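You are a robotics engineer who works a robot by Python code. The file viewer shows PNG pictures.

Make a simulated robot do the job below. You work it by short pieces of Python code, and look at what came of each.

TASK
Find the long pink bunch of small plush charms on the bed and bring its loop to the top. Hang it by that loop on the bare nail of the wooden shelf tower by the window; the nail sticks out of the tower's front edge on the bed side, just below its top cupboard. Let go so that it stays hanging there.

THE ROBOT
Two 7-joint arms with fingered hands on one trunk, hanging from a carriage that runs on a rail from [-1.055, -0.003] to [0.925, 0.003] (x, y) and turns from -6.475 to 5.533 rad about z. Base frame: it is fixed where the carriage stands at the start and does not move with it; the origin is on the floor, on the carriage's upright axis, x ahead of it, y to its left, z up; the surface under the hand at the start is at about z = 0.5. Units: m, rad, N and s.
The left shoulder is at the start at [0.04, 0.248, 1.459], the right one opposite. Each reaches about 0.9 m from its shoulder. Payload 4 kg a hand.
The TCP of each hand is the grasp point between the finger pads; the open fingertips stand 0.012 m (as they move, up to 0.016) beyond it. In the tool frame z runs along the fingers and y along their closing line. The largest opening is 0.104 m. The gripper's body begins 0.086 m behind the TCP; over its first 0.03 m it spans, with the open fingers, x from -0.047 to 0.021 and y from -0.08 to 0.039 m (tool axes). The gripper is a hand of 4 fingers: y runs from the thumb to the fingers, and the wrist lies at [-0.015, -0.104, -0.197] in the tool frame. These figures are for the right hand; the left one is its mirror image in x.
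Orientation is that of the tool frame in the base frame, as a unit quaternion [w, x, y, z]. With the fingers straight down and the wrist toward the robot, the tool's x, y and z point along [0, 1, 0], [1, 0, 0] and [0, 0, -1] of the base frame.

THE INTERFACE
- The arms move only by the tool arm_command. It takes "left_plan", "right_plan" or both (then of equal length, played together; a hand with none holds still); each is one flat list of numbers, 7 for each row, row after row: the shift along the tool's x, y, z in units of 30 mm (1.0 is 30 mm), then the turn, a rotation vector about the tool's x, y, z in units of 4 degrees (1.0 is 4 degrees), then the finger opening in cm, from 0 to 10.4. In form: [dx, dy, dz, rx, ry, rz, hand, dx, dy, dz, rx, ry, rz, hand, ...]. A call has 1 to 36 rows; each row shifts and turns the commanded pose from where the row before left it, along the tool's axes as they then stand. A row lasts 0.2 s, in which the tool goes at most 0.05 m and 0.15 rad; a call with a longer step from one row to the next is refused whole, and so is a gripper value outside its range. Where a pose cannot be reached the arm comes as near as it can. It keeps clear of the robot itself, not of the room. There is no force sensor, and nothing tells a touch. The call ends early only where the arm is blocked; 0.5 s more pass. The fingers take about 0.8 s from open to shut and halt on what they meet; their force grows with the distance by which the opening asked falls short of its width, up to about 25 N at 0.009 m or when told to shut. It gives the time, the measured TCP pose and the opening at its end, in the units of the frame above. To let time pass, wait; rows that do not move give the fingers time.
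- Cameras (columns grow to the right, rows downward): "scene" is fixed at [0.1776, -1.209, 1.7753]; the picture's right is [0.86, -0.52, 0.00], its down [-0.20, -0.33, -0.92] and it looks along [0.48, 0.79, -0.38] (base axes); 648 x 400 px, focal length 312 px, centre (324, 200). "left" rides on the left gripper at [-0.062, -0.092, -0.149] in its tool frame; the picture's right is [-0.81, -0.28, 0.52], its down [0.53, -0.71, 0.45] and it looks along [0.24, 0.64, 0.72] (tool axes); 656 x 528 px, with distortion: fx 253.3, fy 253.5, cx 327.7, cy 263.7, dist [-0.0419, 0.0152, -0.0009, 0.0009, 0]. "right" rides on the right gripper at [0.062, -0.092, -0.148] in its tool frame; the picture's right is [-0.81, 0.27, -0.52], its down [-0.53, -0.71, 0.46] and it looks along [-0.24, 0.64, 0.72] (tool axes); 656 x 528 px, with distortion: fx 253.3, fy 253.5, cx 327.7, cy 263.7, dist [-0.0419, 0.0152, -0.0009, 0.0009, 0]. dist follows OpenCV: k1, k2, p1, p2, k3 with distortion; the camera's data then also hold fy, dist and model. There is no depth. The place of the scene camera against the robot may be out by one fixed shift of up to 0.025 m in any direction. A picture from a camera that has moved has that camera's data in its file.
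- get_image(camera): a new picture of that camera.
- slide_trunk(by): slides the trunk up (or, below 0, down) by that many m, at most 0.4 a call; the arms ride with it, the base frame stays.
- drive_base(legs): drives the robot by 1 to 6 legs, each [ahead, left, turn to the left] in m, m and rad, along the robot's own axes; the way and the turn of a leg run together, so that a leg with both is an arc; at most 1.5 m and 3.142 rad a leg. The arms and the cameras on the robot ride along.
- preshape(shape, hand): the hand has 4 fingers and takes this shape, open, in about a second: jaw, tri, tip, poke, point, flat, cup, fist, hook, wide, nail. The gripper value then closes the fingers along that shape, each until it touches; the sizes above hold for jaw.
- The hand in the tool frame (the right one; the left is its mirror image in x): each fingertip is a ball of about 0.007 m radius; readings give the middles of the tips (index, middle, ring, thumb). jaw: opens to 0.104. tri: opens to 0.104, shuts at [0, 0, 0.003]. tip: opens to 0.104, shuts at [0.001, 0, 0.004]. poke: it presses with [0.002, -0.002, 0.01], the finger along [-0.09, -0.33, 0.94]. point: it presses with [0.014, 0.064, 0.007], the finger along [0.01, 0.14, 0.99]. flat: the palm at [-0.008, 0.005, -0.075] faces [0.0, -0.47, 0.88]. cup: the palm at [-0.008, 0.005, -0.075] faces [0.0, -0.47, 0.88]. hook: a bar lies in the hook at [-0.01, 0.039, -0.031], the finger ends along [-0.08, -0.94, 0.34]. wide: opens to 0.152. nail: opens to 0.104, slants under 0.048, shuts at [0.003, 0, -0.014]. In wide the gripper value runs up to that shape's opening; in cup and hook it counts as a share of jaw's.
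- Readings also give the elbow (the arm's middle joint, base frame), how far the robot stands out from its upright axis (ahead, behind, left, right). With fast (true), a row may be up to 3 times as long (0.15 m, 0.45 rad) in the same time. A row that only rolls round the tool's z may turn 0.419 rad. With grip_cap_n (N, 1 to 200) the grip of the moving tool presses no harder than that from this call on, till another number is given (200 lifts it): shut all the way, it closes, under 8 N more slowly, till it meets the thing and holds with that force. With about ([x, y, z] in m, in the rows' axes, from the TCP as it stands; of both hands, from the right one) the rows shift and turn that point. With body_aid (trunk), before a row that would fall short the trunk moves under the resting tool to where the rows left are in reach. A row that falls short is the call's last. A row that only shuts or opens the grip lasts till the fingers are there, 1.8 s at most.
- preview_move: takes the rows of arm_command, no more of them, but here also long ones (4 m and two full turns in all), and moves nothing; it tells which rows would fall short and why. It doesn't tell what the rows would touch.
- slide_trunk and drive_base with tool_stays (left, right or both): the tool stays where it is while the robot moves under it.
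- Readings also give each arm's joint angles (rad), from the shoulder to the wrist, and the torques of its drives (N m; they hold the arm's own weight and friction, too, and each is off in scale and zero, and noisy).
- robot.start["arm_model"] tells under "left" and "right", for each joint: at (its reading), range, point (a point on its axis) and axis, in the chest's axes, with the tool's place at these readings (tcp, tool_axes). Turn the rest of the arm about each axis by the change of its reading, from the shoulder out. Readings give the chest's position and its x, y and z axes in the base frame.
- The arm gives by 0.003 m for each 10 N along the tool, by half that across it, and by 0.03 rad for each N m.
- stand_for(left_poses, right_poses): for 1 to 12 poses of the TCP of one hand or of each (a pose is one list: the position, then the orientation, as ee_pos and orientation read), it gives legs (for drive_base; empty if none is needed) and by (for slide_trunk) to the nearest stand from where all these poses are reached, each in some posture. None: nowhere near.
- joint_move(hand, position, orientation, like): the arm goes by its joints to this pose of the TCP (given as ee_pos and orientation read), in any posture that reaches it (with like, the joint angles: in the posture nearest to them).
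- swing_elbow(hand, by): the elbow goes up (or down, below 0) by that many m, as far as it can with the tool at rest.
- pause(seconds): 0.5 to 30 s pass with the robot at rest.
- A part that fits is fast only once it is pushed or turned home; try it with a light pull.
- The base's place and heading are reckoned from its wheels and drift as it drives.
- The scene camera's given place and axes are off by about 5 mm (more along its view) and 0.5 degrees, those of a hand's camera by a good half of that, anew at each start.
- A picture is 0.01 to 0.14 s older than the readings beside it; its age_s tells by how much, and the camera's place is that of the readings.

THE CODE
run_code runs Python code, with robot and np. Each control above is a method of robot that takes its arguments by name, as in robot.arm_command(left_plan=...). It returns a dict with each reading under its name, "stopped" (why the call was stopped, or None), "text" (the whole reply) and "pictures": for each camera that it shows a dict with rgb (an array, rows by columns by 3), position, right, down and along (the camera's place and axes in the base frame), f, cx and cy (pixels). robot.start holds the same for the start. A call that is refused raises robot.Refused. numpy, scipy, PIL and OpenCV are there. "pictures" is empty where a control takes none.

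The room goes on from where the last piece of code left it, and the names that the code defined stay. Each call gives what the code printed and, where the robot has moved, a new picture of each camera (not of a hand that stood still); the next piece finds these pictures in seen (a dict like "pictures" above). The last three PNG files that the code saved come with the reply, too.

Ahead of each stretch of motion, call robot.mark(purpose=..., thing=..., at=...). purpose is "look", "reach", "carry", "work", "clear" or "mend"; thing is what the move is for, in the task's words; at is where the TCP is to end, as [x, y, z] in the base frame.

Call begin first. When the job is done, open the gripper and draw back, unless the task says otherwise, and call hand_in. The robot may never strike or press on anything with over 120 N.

Request:
begin()

```text
The code runs in /workdir/runs/start0.
time: 0.0
left_ee_pos: [0.4552, -0.0656, 1.7646]
left_orientation: [0.0, 0.706, 0.708, -0.001]
left_width: 0.1038
left_shape: jaw
left_fingertips: [[-0.0057, 0.0579, 0.0032], [0.0105, 0.0593, 0.0041], [0.0282, 0.0599, 0.0004], [0.0004, -0.0588, 0.0013]]
left_joint angles: [2.402, -0.187, -1.037, 0.634, 1.267, -2.011, 0.803]
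left_joint torques: [9.38, 6.19, 5.14, -0.9, -0.15, 0.65, -0.05]
left_elbow: [0.2413, 0.1632, 1.7036]
right_ee_pos: [0.3403, -0.4074, 1.818]
right_orientation: [0.0, 0.706, 0.708, 0.0]
right_width: 0.1037
right_shape: jaw
right_fingertips: [[0.0056, 0.0584, 0.0032], [-0.011, 0.0589, 0.0036], [-0.0285, 0.0588, -0.0004], [-0.0005, -0.0587, 0.0022]]
right_joint angles: [0.093, 2.442, 0.71, 1.066, -0.908, 1.852, -3.011]
right_joint torques: [3.94, 5.48, 2.19, -3.19, -0.08, -0.63, -0.05]
right_elbow: [0.0369, -0.4428, 1.7209]
trunk travel left (down, up): [-0.581, 0.182]
robot x, y, heading: [0.0005, -0.0013, 0.0]
stands out: [0.531, 0.094, 0.314, 0.522]
chest position: [0.0002, -0.0004, 1.4588]
chest axes: [[1.0, 0.0, 0.0], [0.0, 1.0, 0.0], [0.0, 0.0, 1.0]]
at 0 s; pictures: scene, right, left
```

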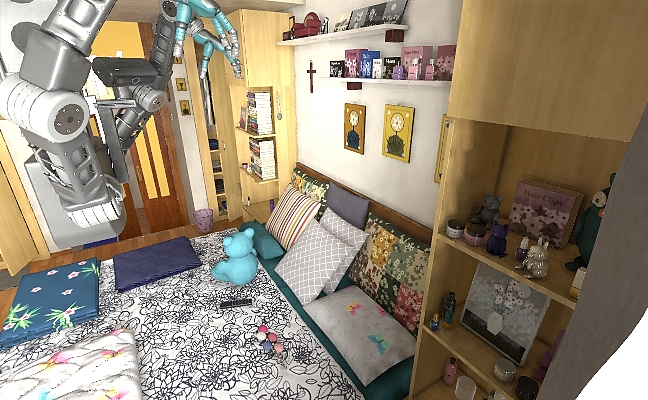

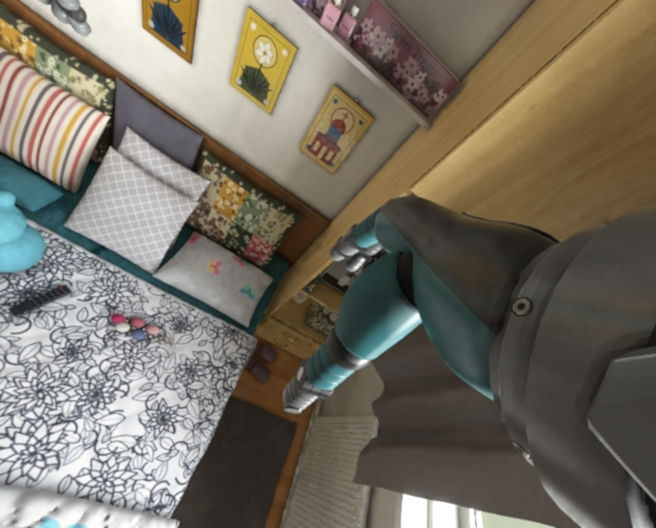

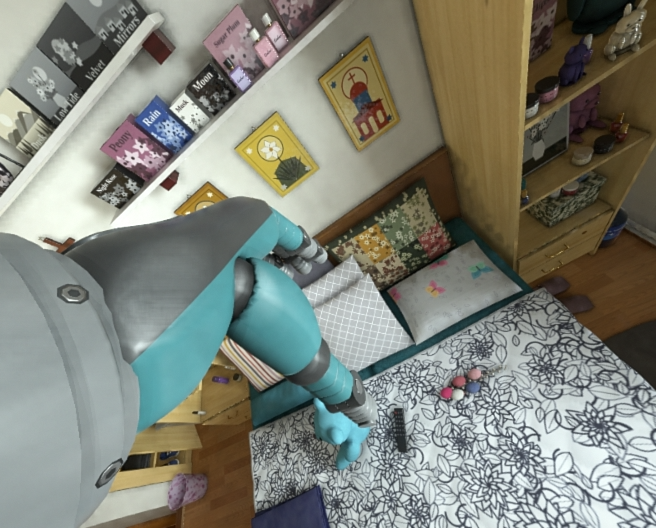

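```python
from PIL import Image
import cv2, json
S=robot.start
print(S.keys())
for k,p in S['pictures'].items():
    print(k,{a:(b if a!='rgb' else b.shape) for a,b in p.items()})
print(S['arm_model'])
def crop(p,box,s,name):
    im=Image.fromarray(p['rgb'] if isinstance(p,dict) else p).crop(box)
    im=im.resize((int(im.width*s),int(im.height*s)),Image.BICUBIC); im.save(name)
P0=S['pictures']
crop(P0['scene'],(235,305,315,385),10,'a.png')
crop(P0['scene'],(400,60,520,200),7,'b.png')
crop(P0['left'],(420,345,520,425),9,'c.png')
```

```text
dict_keys(['stopped', 'text', 'time', 'left_ee_pos', 'left_orientation', 'left_width', 'left_shape', 'left_fingertips', 'left_joint angles', 'left_joint torques', 'left_elbow', 'right_ee_pos', 'right_orientation', 'right_width', 'right_shape', 'right_fingertips', 'right_joint angles', 'right_joint torques', 'right_elbow', 'trunk travel left (down, up)', 'robot x, y, heading', 'stands out', 'chest position', 'chest axes', 'pictures', 'arm_model'])
scene {'position': array([ 0.1776, -1.209 ,  1.7753]), 'right': array([ 0.8563, -0.5166,  0.    ]), 'down': array([-0.1987, -0.3294, -0.923 ]), 'along': array([ 0.4768,  0.7904, -0.3847]), 'f': 311.8, 'cx': 324.0, 'cy': 200.0, 'age_s': 0.096, 'rgb': (400, 648, 3)}
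right {'position': array([ 0.2476, -0.3452,  1.9653]), 'right': array([ 0.2753, -0.8119,  0.5149]), 'down': array([-0.7125, -0.5318, -0.4577]), 'along': array([ 0.6454, -0.2408, -0.7248]), 'f': 253.3, 'cx': 327.7, 'cy': 263.7, 'fy': 253.5, 'dist': array([-0.0419,  0.0152, -0.0009,  0.0009,  0.    ]), 'model': 'radial', 'age_s': 0.09, 'rgb': (528, 656, 3)}
left {'position': array([ 0.3627, -0.1258,  1.9132]), 'right': array([-0.2733, -0.8118, -0.516 ]), 'down': array([-0.714 ,  0.5306, -0.4566]), 'along': array([ 0.6445,  0.2436, -0.7247]), 'f': 253.3, 'cx': 327.7, 'cy': 263.7, 'fy': 253.5, 'dist': array([-0.0419,  0.0152, -0.0009,  0.0009,  0.    ]), 'model': 'radial', 'age_s': 0.075, 'rgb': (528, 656, 3)}
{'left': {'at': [2.40192, -0.18605, -1.0369, 0.63425, 1.26641, -2.0101, 0.80355], 'range': [[-1.15192, 2.96706], [-0.40143, 2.56563], [-2.56563, 2.56563], [0.03491, 2.51327], [-2.86234, 2.86234], [-2.00713, 2.00713], [-3.00197, 3.00197]], 'point': [[0.04, 0.1765, 0.0], [0.04, 0.2483, 0.0], [0.1045, 0.2303, 0.0707], [0.2401, 0.1622, 0.2425], [0.2919, 0.1067, 0.331], [0.351, -0.0488, 0.5027], [0.3841, -0.0488, 0.4587]], 'axis': [[0.0, -1.0, 0.0], [-0.7387, 0.0, 0.674], [-0.6624, 0.185, -0.7259], [0.5724, -0.5001, -0.6498], [-0.2472, 0.6503, -0.7183], [-0.5743, -0.6954, -0.4319], [-0.6012, 0.0002, 0.7991]], 'slides': [False, False, False, False, False, False, False], 'tcp': [0.4553, -0.0639, 0.3053], 'tool_axes': [[-0.0013, 1.0, -0.0012], [1.0, 0.0013, -0.0008], [-0.0008, -0.0012, -1.0]]}, 'right': {'at': [0.09198, 2.44241, 0.70965, 1.06709, -0.90757, 1.85145, -3.00999], 'range': [[-1.15192, 2.96706], [-0.40143, 2.56563], [-2.56563, 2.56563], [0.03491, 2.51327], [-2.86234, 2.86234], [-2.00713, 2.00713], [-3.00197, 3.00197]], 'point': [[0.04, -0.1765, 0.0], [0.04, -0.2483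, 0.0], [0.0332, -0.3109, 0.0742], [0.0392, -0.4417, 0.2623], [0.0935, -0.4523, 0.365], [0.2355, -0.4221, 0.5549], [0.2686, -0.4221, 0.511]], 'axis': [[0.0, -1.0, 0.0], [-0.9958, 0.0, -0.0918], [-0.0703, -0.6436, 0.7622], [-0.6937, 0.5806, 0.4263], [0.5939, 0.1262, 0.7946], [-0.1059, 0.9913, -0.0782], [0.6019, 0.0013, -0.7986]], 'slides': [False, False, False, False, False, False, False], 'tcp': [0.3399, -0.4069, 0.3577], 'tool_axes': [[-0.0011, 1.0, 0.0008], [1.0, 0.0011, 0.0001], [0.0001, 0.0008, -1.0]]}}
at 0 s; pictures: a.png, b.png, c.png
```

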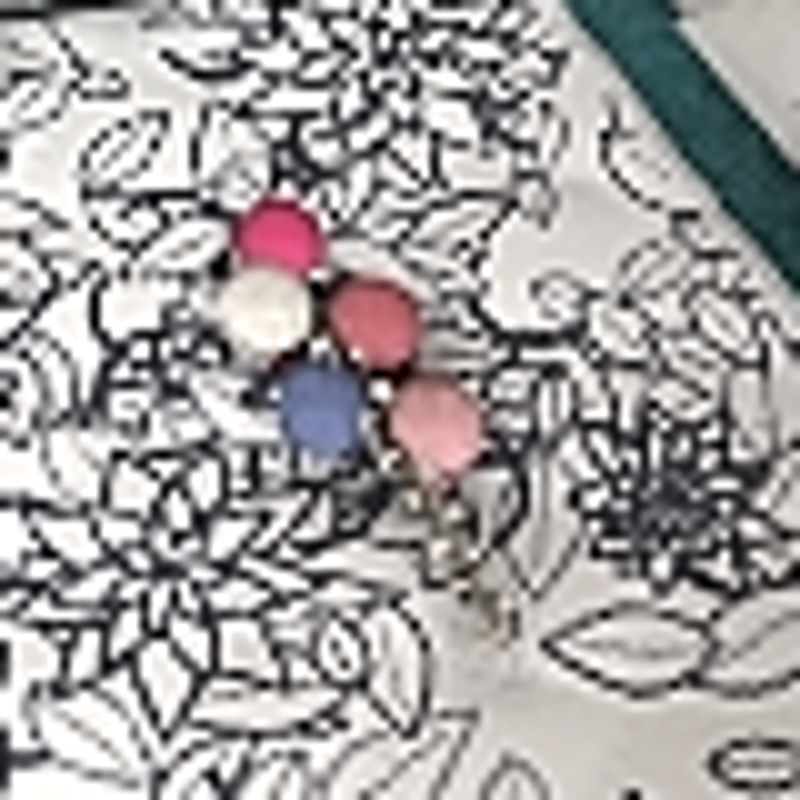

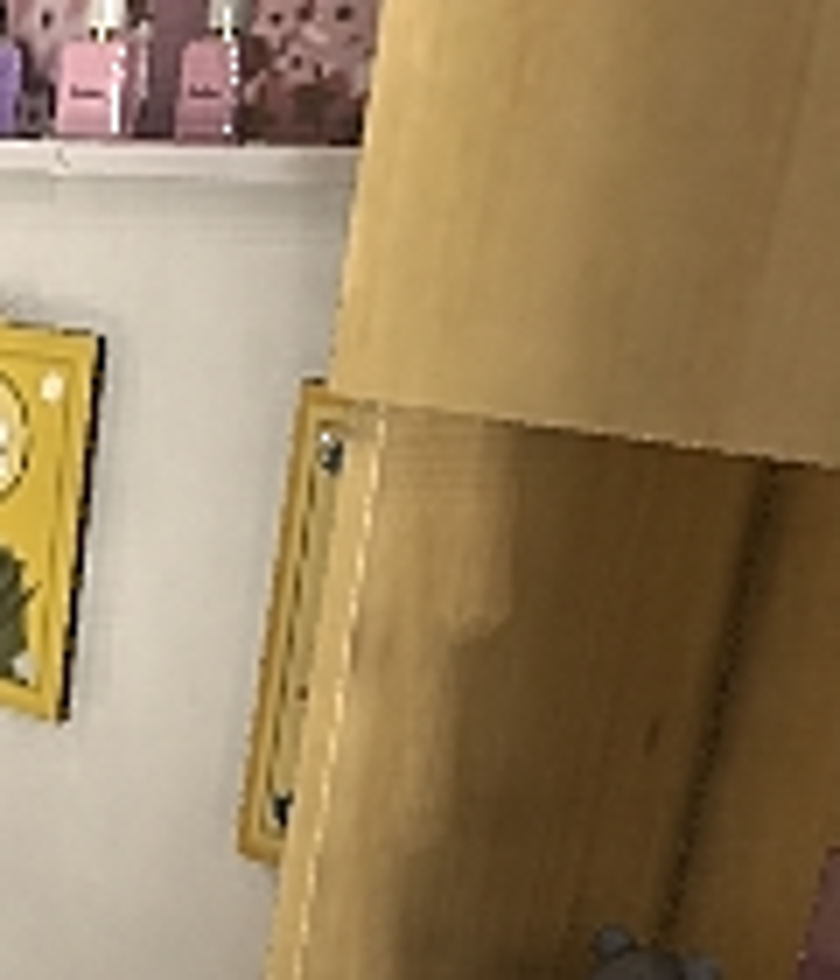

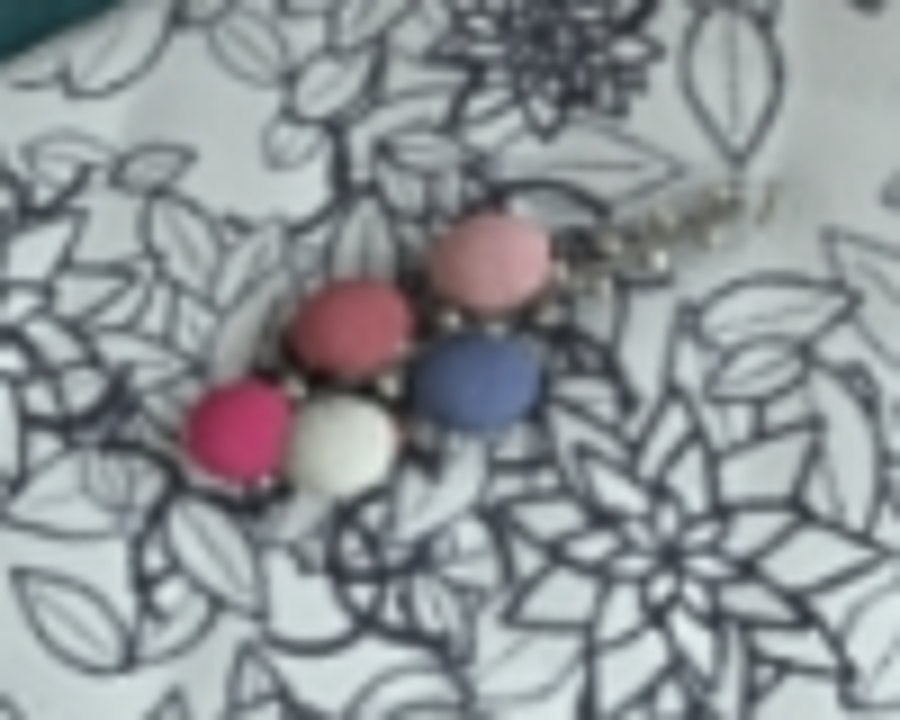

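```python
from scipy.spatial.transform import Rotation as Rot
def camR(p): return np.array([p['right'],p['down'],p['along']]).T
def K(p): return np.array([[p['f'],0,p['cx']],[0,p.get('fy',p['f']),p['cy']],[0,0,1.]])
def D(p): return np.array(p.get('dist',np.zeros(5)),float)
def ray(p,uv):
    x=cv2.undistortPoints(np.array([[uv]],float),K(p),D(p))[0,0]
    d=camR(p)@np.array([x[0],x[1],1]); return np.array(p['position']),d/np.linalg.norm(d)
def proj(p,X):
    X=np.atleast_2d(X); Xc=(X-p['position'])@camR(p)
    return cv2.projectPoints(Xc.reshape(-1,1,3),np.zeros(3),np.zeros(3),K(p),D(p))[0][:,0].squeeze()
def tri(obs):
    A=np.zeros((3,3));b=np.zeros(3)
    for p,uv in obs:
        o,d=ray(p,uv);M=np.eye(3)-np.outer(d,d);A+=M;b+=M@o
    X=np.linalg.solve(A,b)
    return X,[np.round(proj(p,X)-uv,1) for p,uv in obs]
def onz(p,uv,z):
    o,d=ray(p,uv);return o+d*(z-o[2])/d[2]
np.set_printoptions(precision=4,suppress=True,linewidth=150)
sc=lambda x,y:(235+x/10-.5,305+y/10-.5)
lc=lambda x,y:(420+x/9-.5,345+y/9-.5)
for n,a,b in [('magenta',(278,240),(240,432)),('white',(265,310),(343,447)),('red',(375,322),(352,328)),('blue',(322,412),(477,384)),('pink',(437,425),(492,262)),('end',(500,630),(765,200))]:
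    print(n,tri([(P0['scene'],sc(*a)),(P0['left'],lc(*b))]))
crop(P0['right'],(95,295,195,365),9,'a.png')
crop(P0['left'],(440,0,656,300),4,'b.png')
crop(P0['right'],(240,90,480,380),4,'c.png')
```

```text
magenta (array([0.537 , 0.0245, 0.5292]), [array([-1.5,  0.5]), array([-0.6, -1.8])])
white (array([ 0.5136, -0.0172,  0.5303]), [array([-1.7,  0.5]), array([-0.7, -2.1])])
red (array([ 0.5595, -0.0506,  0.5272]), [array([-1.6,  0.6]), array([-0.7, -2. ])])
blue (array([ 0.5156, -0.0891,  0.5269]), [array([-1.8,  0.6]), array([-0.8, -2.1])])
pink (array([ 0.5604, -0.1269,  0.5283]), [array([-1.7,  0.6]), array([-0.8, -2. ])])
end (array([ 0.5368, -0.2506,  0.5334]), [array([-2.1,  0.8]), array([-1.1, -2.3])])
at 0 s; pictures: a.png, b.png, c.png
```

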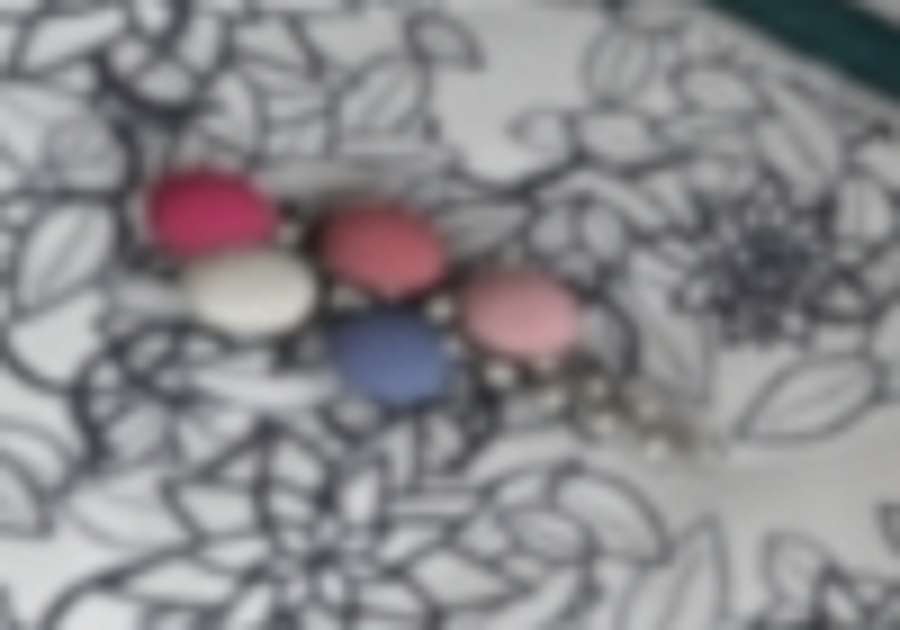

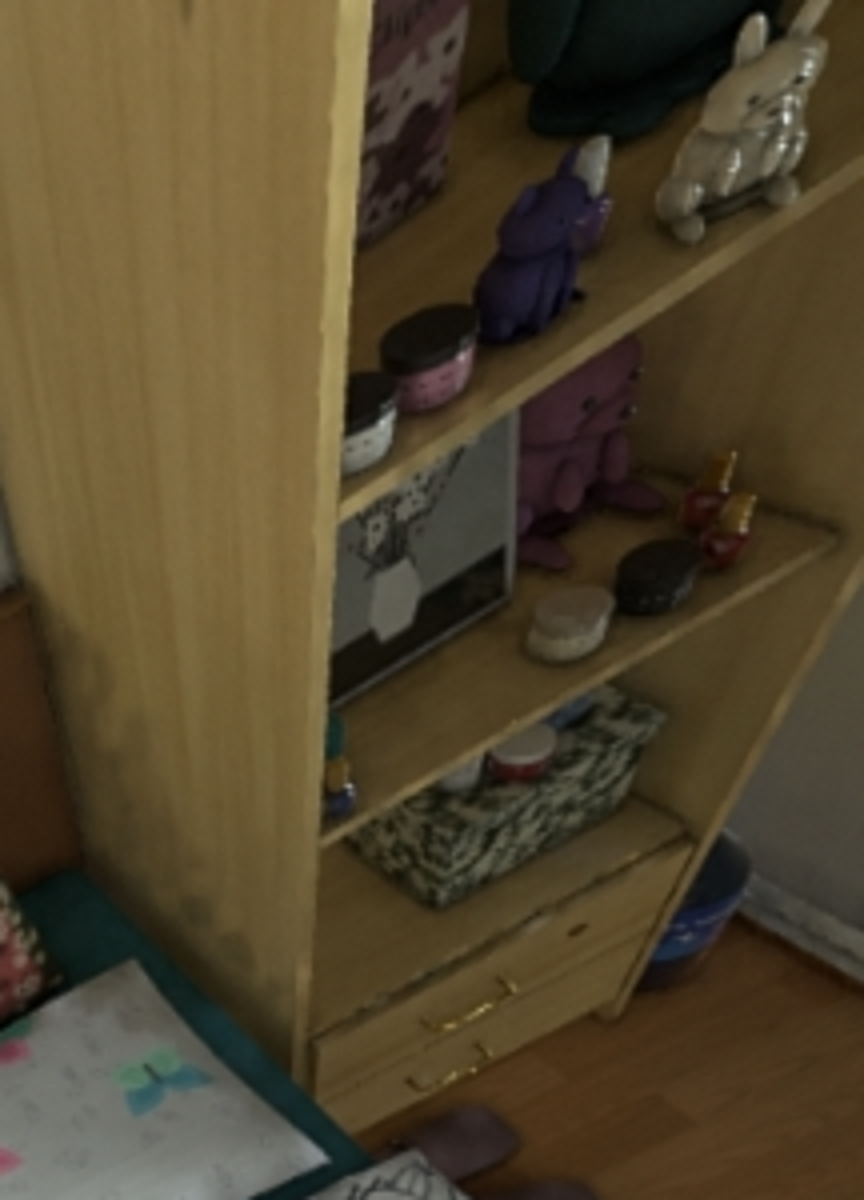

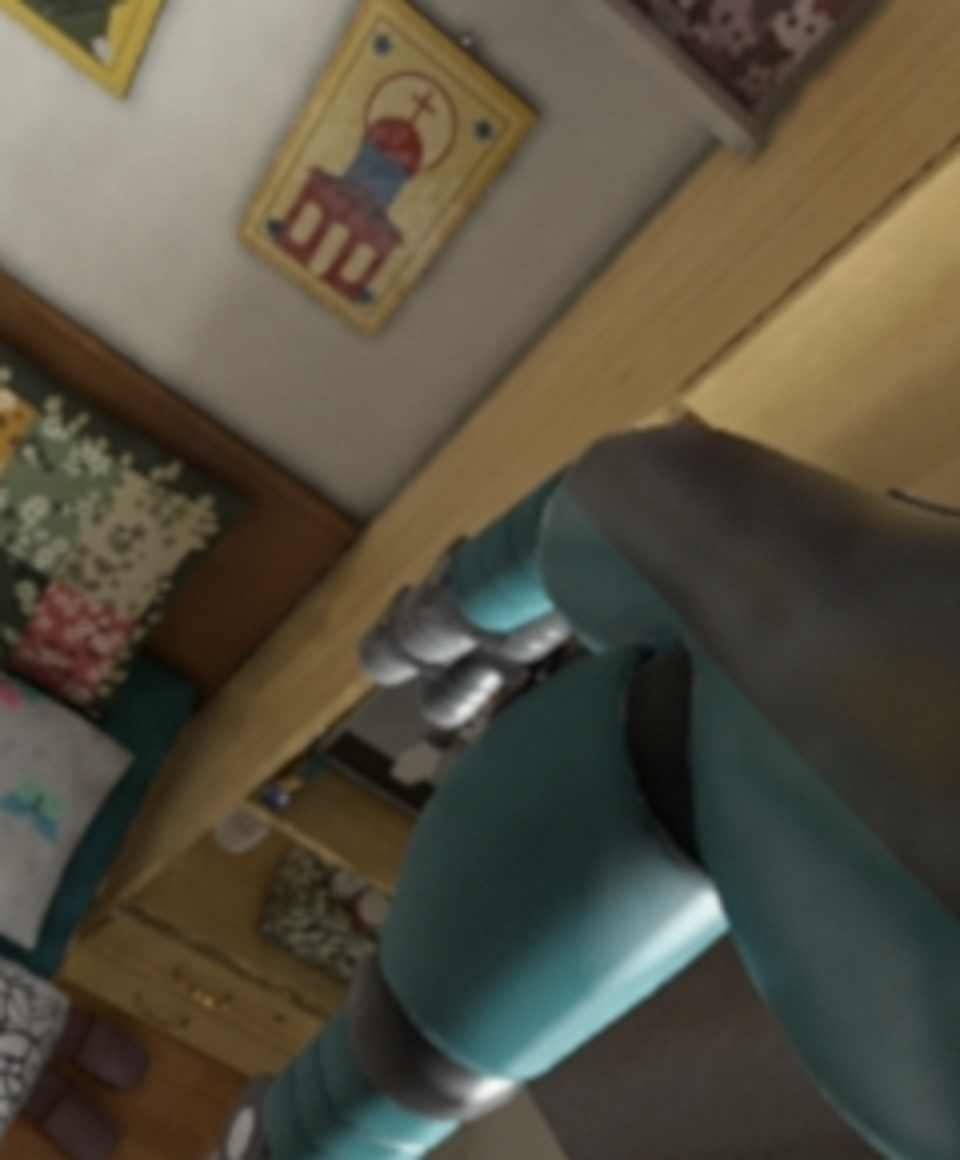

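```python
print('door corner',tri([(P0['scene'],(447,116.5)),(P0['right'],(410,190.3))]))
print('shelf1 left',tri([(P0['scene'],(437,233.5)),(P0['left'],(440+340/4,512/4))]))
crop(P0['scene'],(430,105,470,145),22,'a.png')
crop(P0['right'],(380,170,440,215),15,'b.png')
crop(P0['scene'],(400,150,648,400),4,'c.png')
rc=lambda x,y:(95+x/9-.5,295+y/9-.5)
for n,a,b,c in [('magenta',(278,240),(240,432),(212,213)),('white',(265,310),(343,447),(250,290)),('red',(375,322),(352,328),(385,247)),('blue',(322,412),(477,384),(390,358)),('pink',(437,425),(492,262),(521,314))]:
    print(n,tri([(P0['scene'],sc(*a)),(P0['left'],lc(*b)),(P0['right'],rc(*c))]), tri([(P0['left'],lc(*b)),(P0['right'],rc(*c))]))
```

```text
door corner (array([ 0.9505, -0.6072,  1.6514]), [array([-0.3,  0.5]), array([ 0.5, -0.3])])
shelf1 left (array([ 0.9565, -0.6279,  1.2772]), [array([-1.1,  1.2]), array([-0.4, -1.8])])
magenta (array([0.5372, 0.028 , 0.527 ]), [array([-1.7,  0.3]), array([-1.3, -1.5]), array([0.9, 0.3])]) (array([0.5251, 0.0199, 0.5767]), [array([-0. , -0.4]), array([-0.5,  0.2])])
white (array([ 0.5136, -0.0124,  0.5271]), [array([-1.9,  0.4]), array([-1.6, -1.6]), array([1.4, 0.4])]) (array([ 0.5001, -0.0208,  0.5895]), [array([-0. , -0.3]), array([-0.3,  0.1])])
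red (array([ 0.5597, -0.0467,  0.5245]), [array([-1.8,  0.4]), array([-1.5, -1.6]), array([1.1, 0.4])]) (array([ 0.5455, -0.0527,  0.5797]), [array([-0. , -0.4]), array([-0.4,  0.2])])
blue (array([ 0.5152, -0.0847,  0.5237]), [array([-2.1,  0.5]), array([-1.6, -1.5]), array([1.4, 0.2])]) (array([ 0.5022, -0.0892,  0.5796]), [array([-0. , -0.2]), array([-0.2,  0.1])])
pink (array([ 0.5605, -0.1222,  0.5249]), [array([-2. ,  0.4]), array([-1.7, -1.5]), array([1.3, 0.3])]) (array([ 0.5448, -0.1257,  0.5871]), [array([-0. , -0.3]), array([-0.3,  0.1])])
at 0 s; pictures: a.png, b.png, c.png
```

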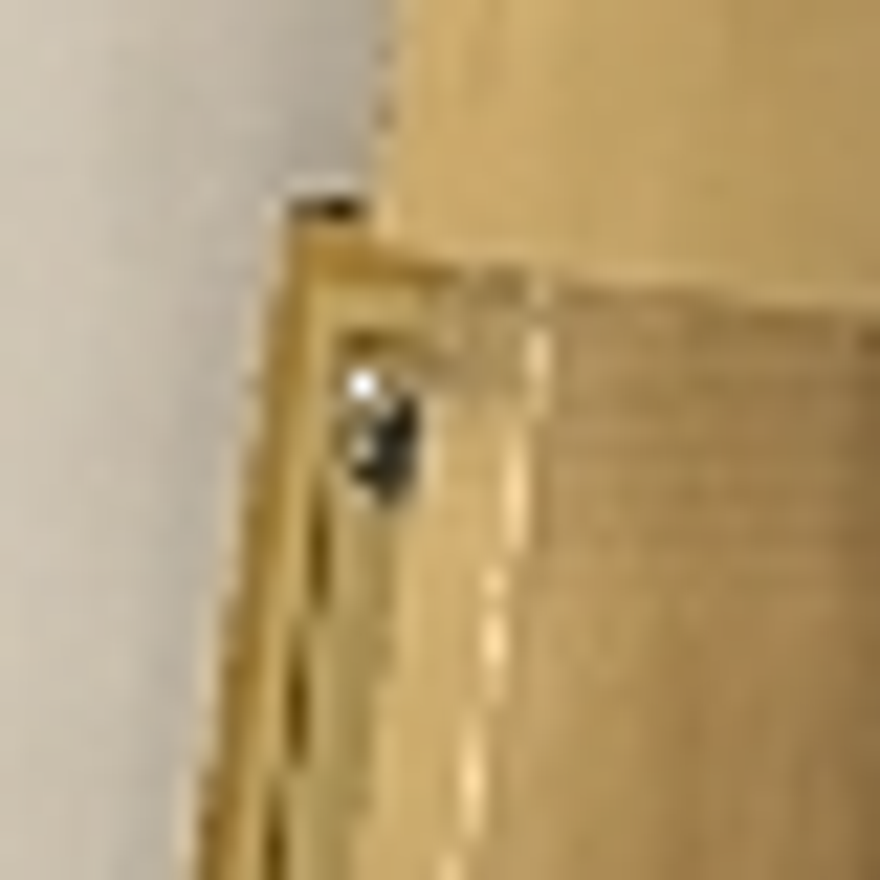

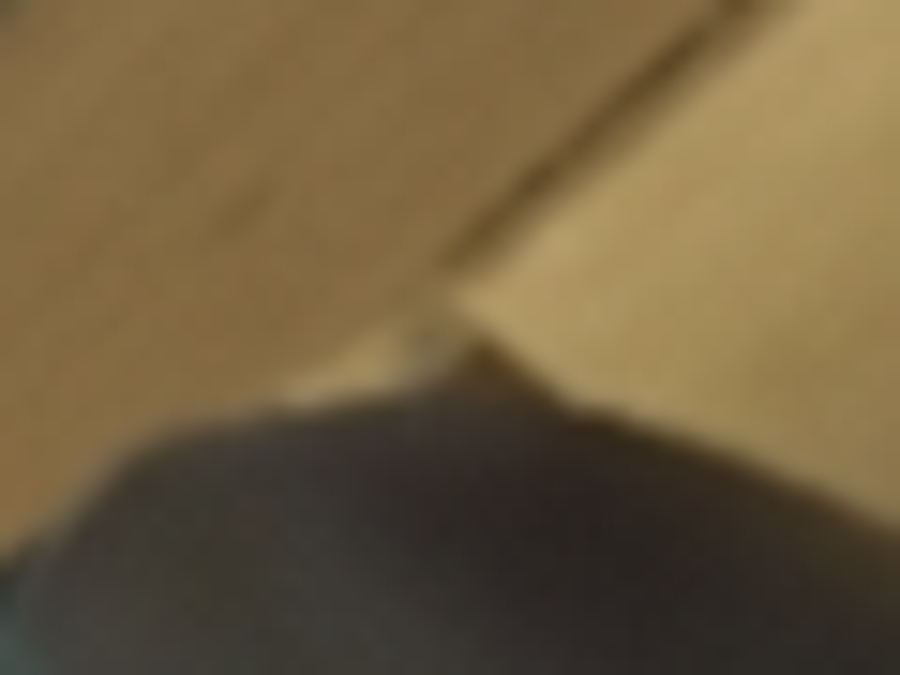

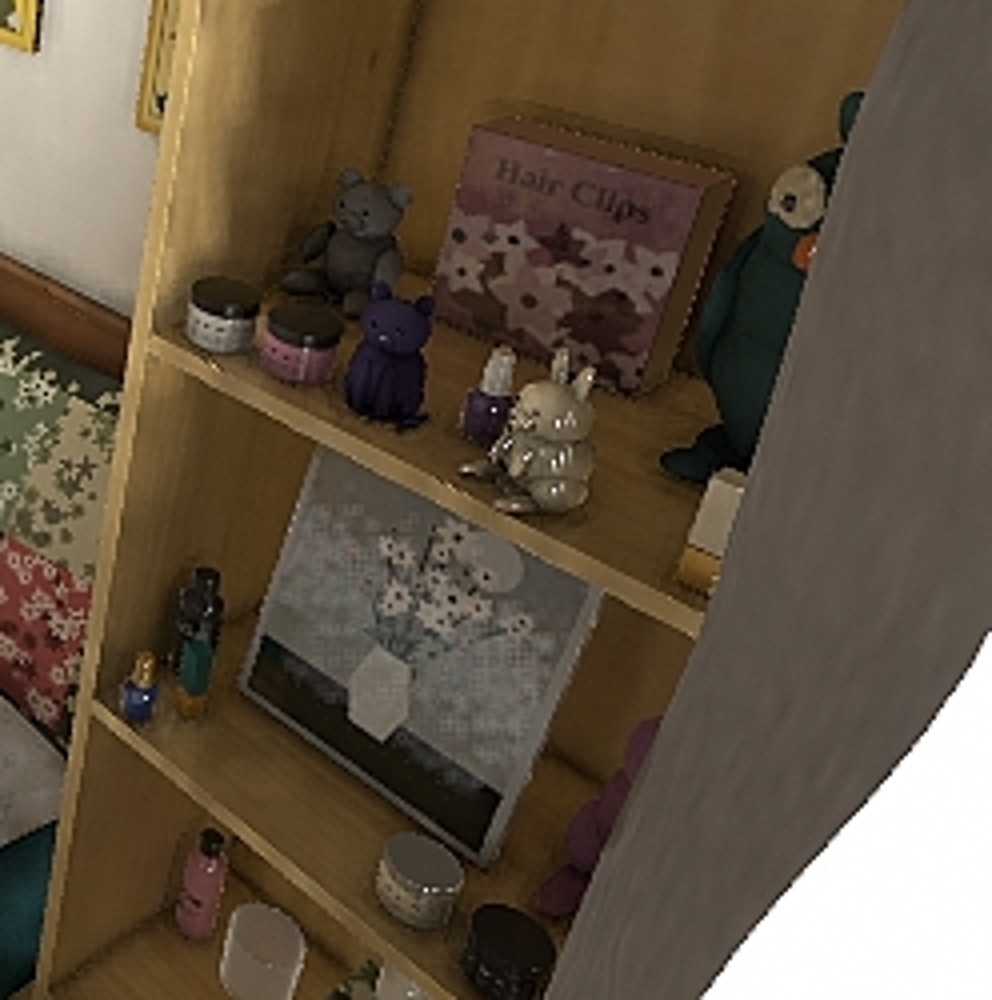

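```python
from scipy.optimize import least_squares
def q2R(q): return Rot.from_quat([q[1],q[2],q[3],q[0]]).as_matrix()
def R2q(R):
    q=Rot.from_matrix(R).as_quat(); return [float(q[3]),float(q[0]),float(q[1]),float(q[2])]
def Rxz(x,z):
    z=np.array(z,float);z/=np.linalg.norm(z);x=np.array(x,float);x-=z*(x@z);x/=np.linalg.norm(x)
    return np.array([x,np.cross(z,x),z]).T
AM=S['arm_model']
def fk(q,hand='right'):
    m=AM[hand];R=np.eye(3);t=np.zeros(3);pts=[]
    for i in range(7):
        a=np.array(m['axis'][i]);a=a/np.linalg.norm(a);p=np.array(m['point'][i])
        pts.append(R@p+t)
        Ri=Rot.from_rotvec(a*(q[i]-m['at'][i])).as_matrix()
        t=t+R@(p-Ri@p);R=R@Ri
    return R@np.array(m['tcp'])+t,R@np.array(m['tool_axes']).T,np.array(pts)
def Rz(a): return Rot.from_euler('z',a).as_matrix()
def ik(p,R,base,q0,hand='right',w=0.002):
    bx,bh,bz=base
    pl=Rz(bh).T@(np.array(p)-[bx,0,bz]);Rl=Rz(bh).T@R
    rg=np.array(AM[hand]['range']);q0=np.clip(q0,rg[:,0]+1e-3,rg[:,1]-1e-3)
    def f(q):
        a,b,_=fk(q,hand)
        return np.r_[a-pl,0.2*Rot.from_matrix(b@Rl.T).as_rotvec(),w*(q-q0)]
    r=least_squares(f,q0,bounds=(rg[:,0],rg[:,1]))
    return r.x,np.linalg.norm(r.fun[:6])
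def margin(q,hand='right'):
    rg=np.array(AM[hand]['range']);return np.minimum(q-rg[:,0],rg[:,1]-q).min()
Rg=Rxz([0,-1,0],[0,0,-1]); Rh=Rxz([0,0,1],[1,0,0])
pg=[0.537,-0.2,0.505]; ph=[0.94,-0.615,1.6]
print(robot.stand_for(right_poses=[pg+R2q(Rg)]))
print(robot.stand_for(right_poses=[ph+R2q(Rh)]))
print(robot.stand_for(right_poses=[pg+R2q(Rg),ph+R2q(Rh)]))
rng=np.random.default_rng(0);rg=np.array(AM['right']['range'])
for base in [(0.3,0,1.06),(0.4,0,1.1),(0.45,-0.5,1.1),(0.5,-0.8,1.1),(0.6,-1.2,1.1)]:
    print(base)
    for nm,p,R,b in [('g',pg,Rg,base),('h',ph,Rh,(base[0],base[1],1.46))]:
        sol=[]
        for k in range(8):
            q,e=ik(p,R,b,rng.uniform(rg[:,0],rg[:,1])*0.6,w=0.0005)
            if e<0.002: sol.append((margin(q),q))
        sol.sort(key=lambda s:-s[0])
        for m,q in sol[:3]: print('  ',nm,round(m,2),q.round(2),(Rz(b[1])@fk(q)[2][3]+[b[0],0,b[2]]).round(2))
```

```text
{'stopped': None, 'text': 'legs: [[0.1471, 0.0004, 0.0]]\nby: -0.5', 'legs': [[0.1471, 0.0004, 0.0]], 'by': -0.5, 'pictures': {}}
{'stopped': None, 'text': 'legs: [[0.2971, 0.0009, 0.0]]\nby: 0.0', 'legs': [[0.2971, 0.0009, 0.0]], 'by': 0.0, 'pictures': {}}
{'stopped': None, 'text': 'legs: [[0.5221, 0.0016, 0.0]]\nby: -0.3', 'legs': [[0.5221, 0.0016, 0.0]], 'by': -0.3, 'pictures': {}}
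(0.3, 0, 1.06)
   g 0.39 [ 0.44  0.77 -1.25  1.79 -1.91  1.61  0.95] [ 0.46 -0.45  0.84]
   g 0.34 [ 0.36  0.75 -1.15  1.79  1.18 -1.67 -2.21] [ 0.44 -0.45  0.82]
   g 0.23 [ 0.2   0.68 -0.95  1.79 -2.08  1.78  0.87] [ 0.41 -0.43  0.8 ]
   h 0.83 [ 0.81  0.57  0.29  1.68 -0.03 -1.06  1.74] [ 0.55 -0.43  1.3 ]
   h 0.83 [ 0.86  0.44  0.38  1.68 -0.09 -1.06  1.59] [ 0.58 -0.4   1.29]
   h 0.83 [ 0.87  0.43  0.38  1.68 -0.09 -1.05  1.58] [ 0.58 -0.39  1.29]
(0.4, 0, 1.1)
   g 0.27 [-0.17  0.64 -0.79  1.87  0.79 -1.73 -2.32] [ 0.42 -0.43  0.83]
   g 0.0 [-0.52 -0.4   0.1   1.87 -0.44 -1.93  2.92] [ 0.32 -0.12  0.83]
   g 0.0 [-0.52 -0.4   0.1   1.87  2.7   1.93 -0.22] [ 0.32 -0.12  0.83]
   h 0.52 [ 0.71  0.46  0.55  1.99  0.06 -1.25  1.5 ] [ 0.64 -0.41  1.26]
   h 0.52 [ 0.79  0.35  0.59  1.99  0.01 -1.25  1.38] [ 0.67 -0.38  1.27]
   h 0.52 [ 0.83  0.29  0.62  1.99 -0.02 -1.25  1.31] [ 0.68 -0.36  1.27]
(0.45, -0.5, 1.1)
   g 0.0 [-0.48 -0.4  -0.17  1.73 -0.7  -1.9   2.73] [ 0.33 -0.07  0.82]
   g 0.0 [-0.49 -0.4  -0.17  1.73 -0.7  -1.9   2.73] [ 0.33 -0.07  0.82]
   g 0.0 [-0.49 -0.4  -0.17  1.73 -0.7  -1.9   2.73] [ 0.33 -0.07  0.82]
   h 0.74 [ 1.06  0.73 -0.5   1.75  0.21 -1.03  2.26] [ 0.47 -0.53  1.36]
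   h 0.61 [ 0.91  0.21 -0.    1.75  0.02 -1.09  1.69] [ 0.57 -0.43  1.29]
   h 0.52 [ 0.91  0.12  0.06  1.75 -0.01 -1.09  1.6 ] [ 0.59 -0.4   1.29]
(0.5, -0.8, 1.1)
   g 0.48 [ 0.84  0.34 -2.03  1.7  -1.94  1.53  0.82] [ 0.45 -0.42  0.88]
   g 0.48 [ 0.89  0.31 -2.09  1.7   1.25 -1.48 -2.31] [ 0.46 -0.42  0.89]
   g 0.09 [ 1.2   0.05 -2.48  1.7  -1.54  1.11  0.89] [ 0.56 -0.41  0.96]
   h 0.71 [ 1.23  0.49 -0.74  1.6   0.26 -0.92  2.29] [ 0.45 -0.5   1.38]
   h 0.19 [ 0.97 -0.21  0.01  1.6  -0.01 -1.01  1.45] [ 0.59 -0.36  1.31]
   h 0.12 [ 0.97 -0.28  0.08  1.6  -0.04 -1.01  1.37] [ 0.6  -0.34  1.31]
(0.6, -1.2, 1.1)
   g 0.19 [-0.56 -0.14 -0.49  1.76 -0.81 -1.81  2.41] [0.39 0.03 0.82]
   g 0.19 [-0.6  -0.22 -0.44  1.76  2.25  1.75 -0.79] [0.4  0.05 0.82]
   g 0.02 [-0.67 -0.39 -0.32  1.76 -1.05 -1.61  2.26] [0.45 0.07 0.85]
   h 0.47 [ 1.17  0.07 -0.63  1.48  0.38 -0.83  1.94] [ 0.49 -0.42  1.36]
   h 0.29 [ 1.07 -0.11 -0.42  1.48  0.31 -0.9   1.71] [ 0.53 -0.38  1.33]
   h 0.28 [ 1.06 -0.12 -0.41  1.48  0.3  -0.9   1.69] [ 0.54 -0.38  1.33]
at 0 s; pictures: scene
```

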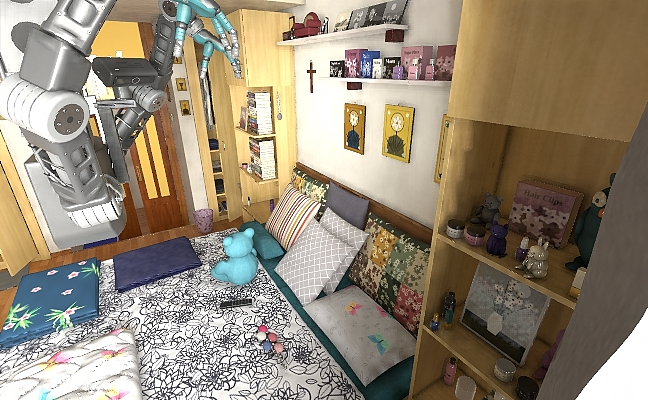

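```python
def ikm(p,R,base,q0,hand='right',lam=0.004):
    # IK with a pull away from joint limits
    bx,bh,bz=base
    pl=Rz(bh).T@(np.array(p)-[bx,0,bz]);Rl=Rz(bh).T@R
    rg=np.array(AM[hand]['range']);q0=np.clip(q0,rg[:,0]+1e-3,rg[:,1]-1e-3)
    def f(q):
        a,b,_=fk(q,hand)
        mg=np.minimum(q-rg[:,0],rg[:,1]-q)
        return np.r_[a-pl,0.2*Rot.from_matrix(b@Rl.T).as_rotvec(),lam*np.maximum(0,0.8-mg),0.0002*(q-q0)]
    r=least_squares(f,q0,bounds=(rg[:,0],rg[:,1]),max_nfev=60)
    return r.x,np.linalg.norm(r.fun[:6])
qA=np.array([0.44,0.77,-1.25,1.79,-1.91,1.61,0.95]);qH=np.array([0.81,0.57,0.29,1.68,-0.03,-1.06,1.74]);qH2=np.array([1.06,0.73,-0.5,1.75,-2.8,1.03,-0.88])
pg=[0.55,-0.13,0.525];ph=[0.935,-0.615,1.53]
for bx in (0.25,0.35,0.45):
  for bh in (0,-0.4):
    b=(bx,bh,1.16)
    print(b)
    for nm,p,R,q0,bb in [('g',pg,Rg,qA,b),('h',ph,Rh,qH,b),('h2',ph,Rh,qH2,b),('h2up',ph,Rh,qH2,(bx,bh,1.5))]:
        q,e=ikm(p,R,bb,q0);print('   ',nm,round(e,4),round(margin(q),2),q.round(2),(Rz(bb[1])@fk(q)[2][3]+[bb[0],0,bb[2]]).round(2))
o,d=ray(P0['scene'],(90,248));print([ (o+d*(y-o[1])/d[1]).round(3) for y in (-0.15,0,0.1)])
print('teddy',tri([(P0['scene'],(249,232)),(P0['left'],(319,402))]))
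```

```text
(0.25, 0, 1.16)
    g 0.0 0.72 [ 0.84  0.4  -1.81  1.25 -1.56  1.29  0.85] [ 0.52 -0.35  0.95]
    h 0.0 0.88 [ 1.69  0.48  0.02  0.96 -0.19 -1.05  1.59] [ 0.57 -0.4   1.22]
    h2 0.0 0.49 [ 2.36  0.92 -1.79  0.95 -2.37  0.87 -0.84] [ 0.45 -0.49  1.31]
    h2up 0.0202 0.0 [ 2.45  1.21 -2.57  1.57 -2.86  0.85  0.1 ] [ 0.39 -0.55  1.58]
(0.25, -0.4, 1.16)
    g 0.0001 0.3 [ 0.82 -0.1  -1.82  0.76 -1.65  1.49  0.57] [ 0.42 -0.28  0.94]
    h 0.0236 0.15 [ 2.    0.1  -0.57  0.18  0.13 -0.59  1.95] [ 0.45 -0.37  1.32]
    h2 0.0236 0.15 [ 2.07  0.14 -1.41  0.19 -2.28  0.55 -1.08] [ 0.44 -0.37  1.32]
    h2up 0.0006 0.0 [ 2.06  0.4  -2.55  1.1  -2.86  0.65  0.64] [ 0.41 -0.46  1.62]
(0.35, 0, 1.16)
    g 0.0 0.76 [ 0.7   0.54 -1.78  1.54 -1.76  1.24  1.06] [ 0.58 -0.39  0.93]
    h 0.0 0.7 [ 1.59  0.92 -0.34  1.37  0.27 -1.3   1.83] [ 0.59 -0.5   1.19]
    h2 0.0 0.39 [ 2.29  1.2  -1.47  1.37 -2.47  1.12 -0.93] [ 0.5  -0.54  1.26]
    h2up 0.0238 0.0 [-0.78  1.44  0.97  1.92 -2.86  0.9  -0.35] [ 0.39 -0.57  1.48]
(0.35, -0.4, 1.16)
    g 0.0 0.56 [ 0.77  0.16 -1.86  1.25 -1.76  1.43  0.83] [ 0.48 -0.35  0.92]
    h 0.0 0.79 [ 1.75  0.39 -0.54  0.94  0.25 -1.04  1.92] [ 0.52 -0.46  1.24]
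    h2 0.0 0.67 [ 2.27  0.59 -1.78  0.94 -2.19  0.77 -0.74] [ 0.43 -0.48  1.34]
    h2up 0.015 0.0 [ 2.3   0.68 -2.57  1.57 -2.86  0.81  0.51] [ 0.41 -0.5   1.66]
(0.45, 0, 1.16)
    g 0.0 0.79 [ 0.52  0.62 -1.77  1.73 -1.99  1.22  1.22] [ 0.63 -0.41  0.91]
    h 0.0001 0.69 [ 2.05  1.38 -1.02  1.64  0.69 -1.32  2.09] [ 0.56 -0.56  1.21]
    h2 0.0 0.44 [ 2.22  1.4  -1.22  1.64 -2.42  1.3  -1.03] [ 0.55 -0.56  1.22]
    h2up 0.0079 0.0 [ 0.04  0.59  0.76  2.19 -2.86  1.01 -1.33] [ 0.52 -0.45  1.24]
(0.45, -0.4, 1.16)
    g 0.0 0.61 [ 0.66  0.34 -1.88  1.54 -1.93  1.4   1.01] [ 0.53 -0.39  0.9 ]
    h 0.0 0.76 [ 1.66  0.66 -0.55  1.36  0.42 -1.25  1.97] [ 0.56 -0.52  1.21]
    h2 0.0002 0.49 [ 2.11  0.9  -1.33  1.36 -2.37  1.04 -0.85] [ 0.47 -0.53  1.28]
    h2up 0.0234 0.0 [ 1.59  1.27 -1.47  1.91 -2.86  0.88 -0.24] [ 0.39 -0.57  1.51]
[array([-0.007, -0.15 ,  1.28 ]), array([-0.033,  0.   ,  1.21 ]), array([-0.05 ,  0.1  ,  1.164])]
teddy (array([0.6586, 0.5049, 0.8422]), [array([-1. ,  0.3]), array([-0.2, -1.5])])
at 0 s; pictures: none, as the robot has not moved
```

```python
robot.mark(purpose="reach",thing="pink bunch of plush charms",at=[0.69,-0.407,1.518])
r=robot.drive_base(legs=[[0.35,0,0]]);print(r['stopped'],r['robot x, y, heading'])
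P1={c:robot.get_image(camera=c)['pictures'][c] for c in ('right','left')}
r=robot.slide_trunk(by=-0.3);print(r['text'])
P2={c:robot.get_image(camera=c)['pictures'][c] for c in ('right','left','scene')}
N0=np.array([0.945,-0.615,1.63])
u=proj(P2['right'],N0);print(u)
crop(P2['right'],(int(u[0])-45,int(u[1])-45,int(u[0])+45,int(u[1])+45),10,'a.png')
```

```text
None [0.344, 0.0016, -0.002]
time: 6.6
left_ee_pos: [0.8016, -0.0611, 1.465]
left_orientation: [0.0, 0.706, 0.708, -0.001]
left_width: 0.1038
left_shape: jaw
left_fingertips: [[-0.0057, 0.0579, 0.0032], [0.0105, 0.0593, 0.0041], [0.0282, 0.0599, 0.0004], [0.0004, -0.0588, 0.0013]]
left_joint angles: [2.405, -0.188, -1.037, 0.63, 1.265, -2.011, 0.801]
left_joint torques: [8.72, 6.56, 5.17, -0.47, -0.12, 0.7, -0.08]
left_elbow: [0.5893, 0.1633, 1.4036]
right_ee_pos: [0.6871, -0.4055, 1.5168]
right_orientation: [0.0, 0.706, 0.708, 0.0]
right_width: 0.1037
right_shape: jaw
right_fingertips: [[0.0056, 0.0584, 0.0032], [-0.011, 0.0589, 0.0036], [-0.0285, 0.0588, -0.0004], [-0.0005, -0.0587, 0.0022]]
right_joint angles: [0.089, 2.447, 0.709, 1.058, -0.906, 1.854, -3.014]
right_joint torques: [4.4, 5.52, 2.26, -2.96, -0.03, -0.7, 0.0]
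right_elbow: [0.3843, -0.4418, 1.4202]
trunk travel left (down, up): [-0.281, 0.482]
robot x, y, heading: [0.3452, 0.002, 0.003]
stands out: [0.531, 0.094, 0.314, 0.52]
chest position: [0.3461, 0.001, 1.1584]
chest axes: [[1.0, 0.0013, -0.0001], [-0.0013, 1.0, 0.0], [0.0001, 0.0, 1.0]]
[559.3111 194.7877]
at 7 s; pictures: scene, right, left, a.png
```

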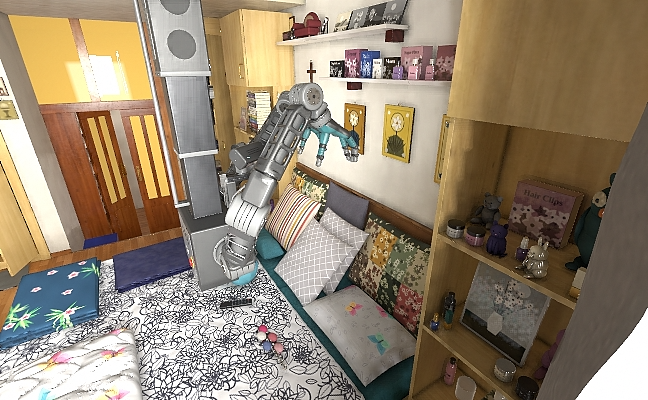

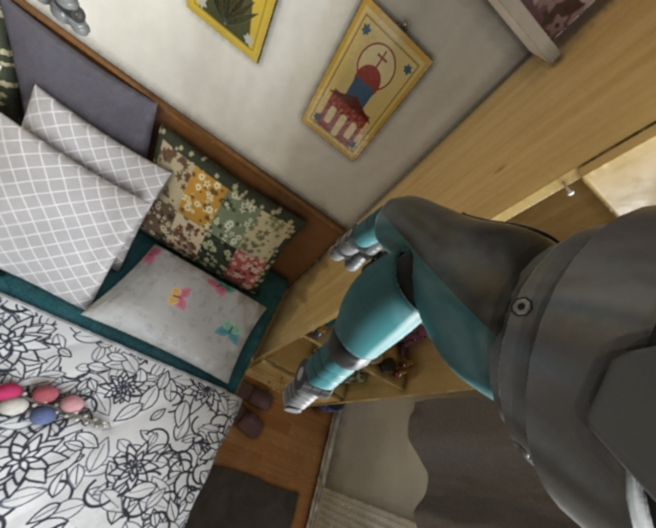

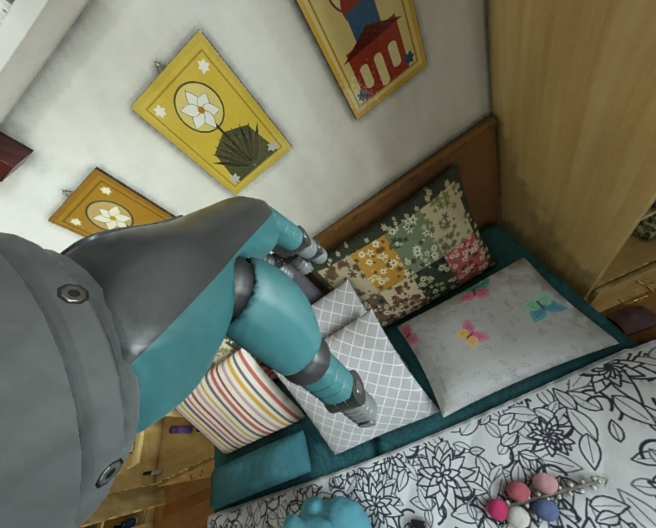

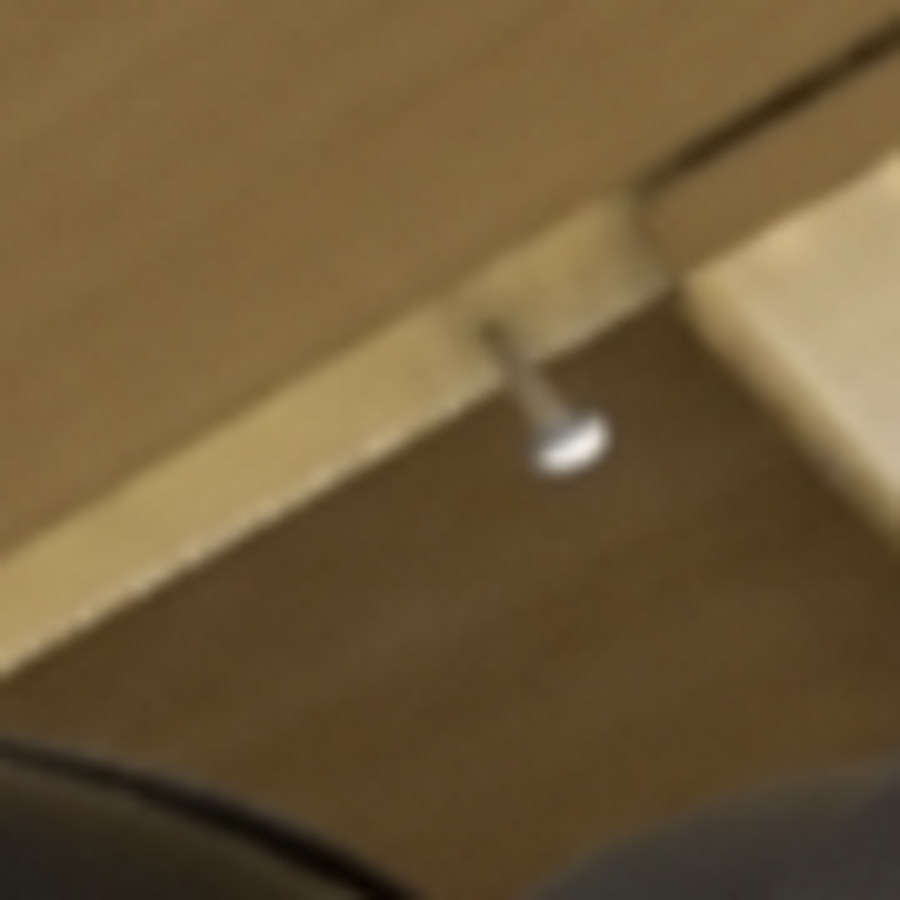

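```python
def cp(box,s): return lambda x,y:(box[0]+x/s-.5,box[1]+y/s-.5)
c=cp((514,149),10)
print('head',tri([(P2['right'],c(570,445)),(P2['scene'],(446.0,122.7))]))
print('door',tri([(P2['right'],c(683,285)),(P2['scene'],(446.5,115.7)),(P0['right'],(409.7,189.2))]))
o,d=ray(P2['right'],c(488,328))
for y in (-0.61,-0.615,-0.62,-0.625,-0.63): X=o+d*(y-o[1])/d[1];print(X,proj(P2['scene'],X))
crop(P2['left'],(530,455,630,520),10,'a.png')
crop(P2['right'],(45,385,135,450),10,'b.png')
Image.fromarray(P1['right']['rgb']).save('c.png')
```

```text
head (array([ 0.9391, -0.6166,  1.6385]), [array([-1. ,  0.6]), array([ 0.1, -0.4])])
door (array([ 0.9471, -0.6063,  1.6549]), [array([-3.1, -0.9]), array([-0.7,  0.1]), array([1.3, 0.4])])
[ 0.96   -0.61    1.6398] [449.0884 120.9822]
[ 0.9668 -0.615   1.6393] [452.0953 121.1982]
[ 0.9737 -0.62    1.6388] [455.1055 121.4144]
[ 0.9806 -0.625   1.6383] [458.1189 121.6309]
[ 0.9875 -0.63    1.6378] [461.1356 121.8476]
at 7 s; pictures: a.png, b.png, c.png
```

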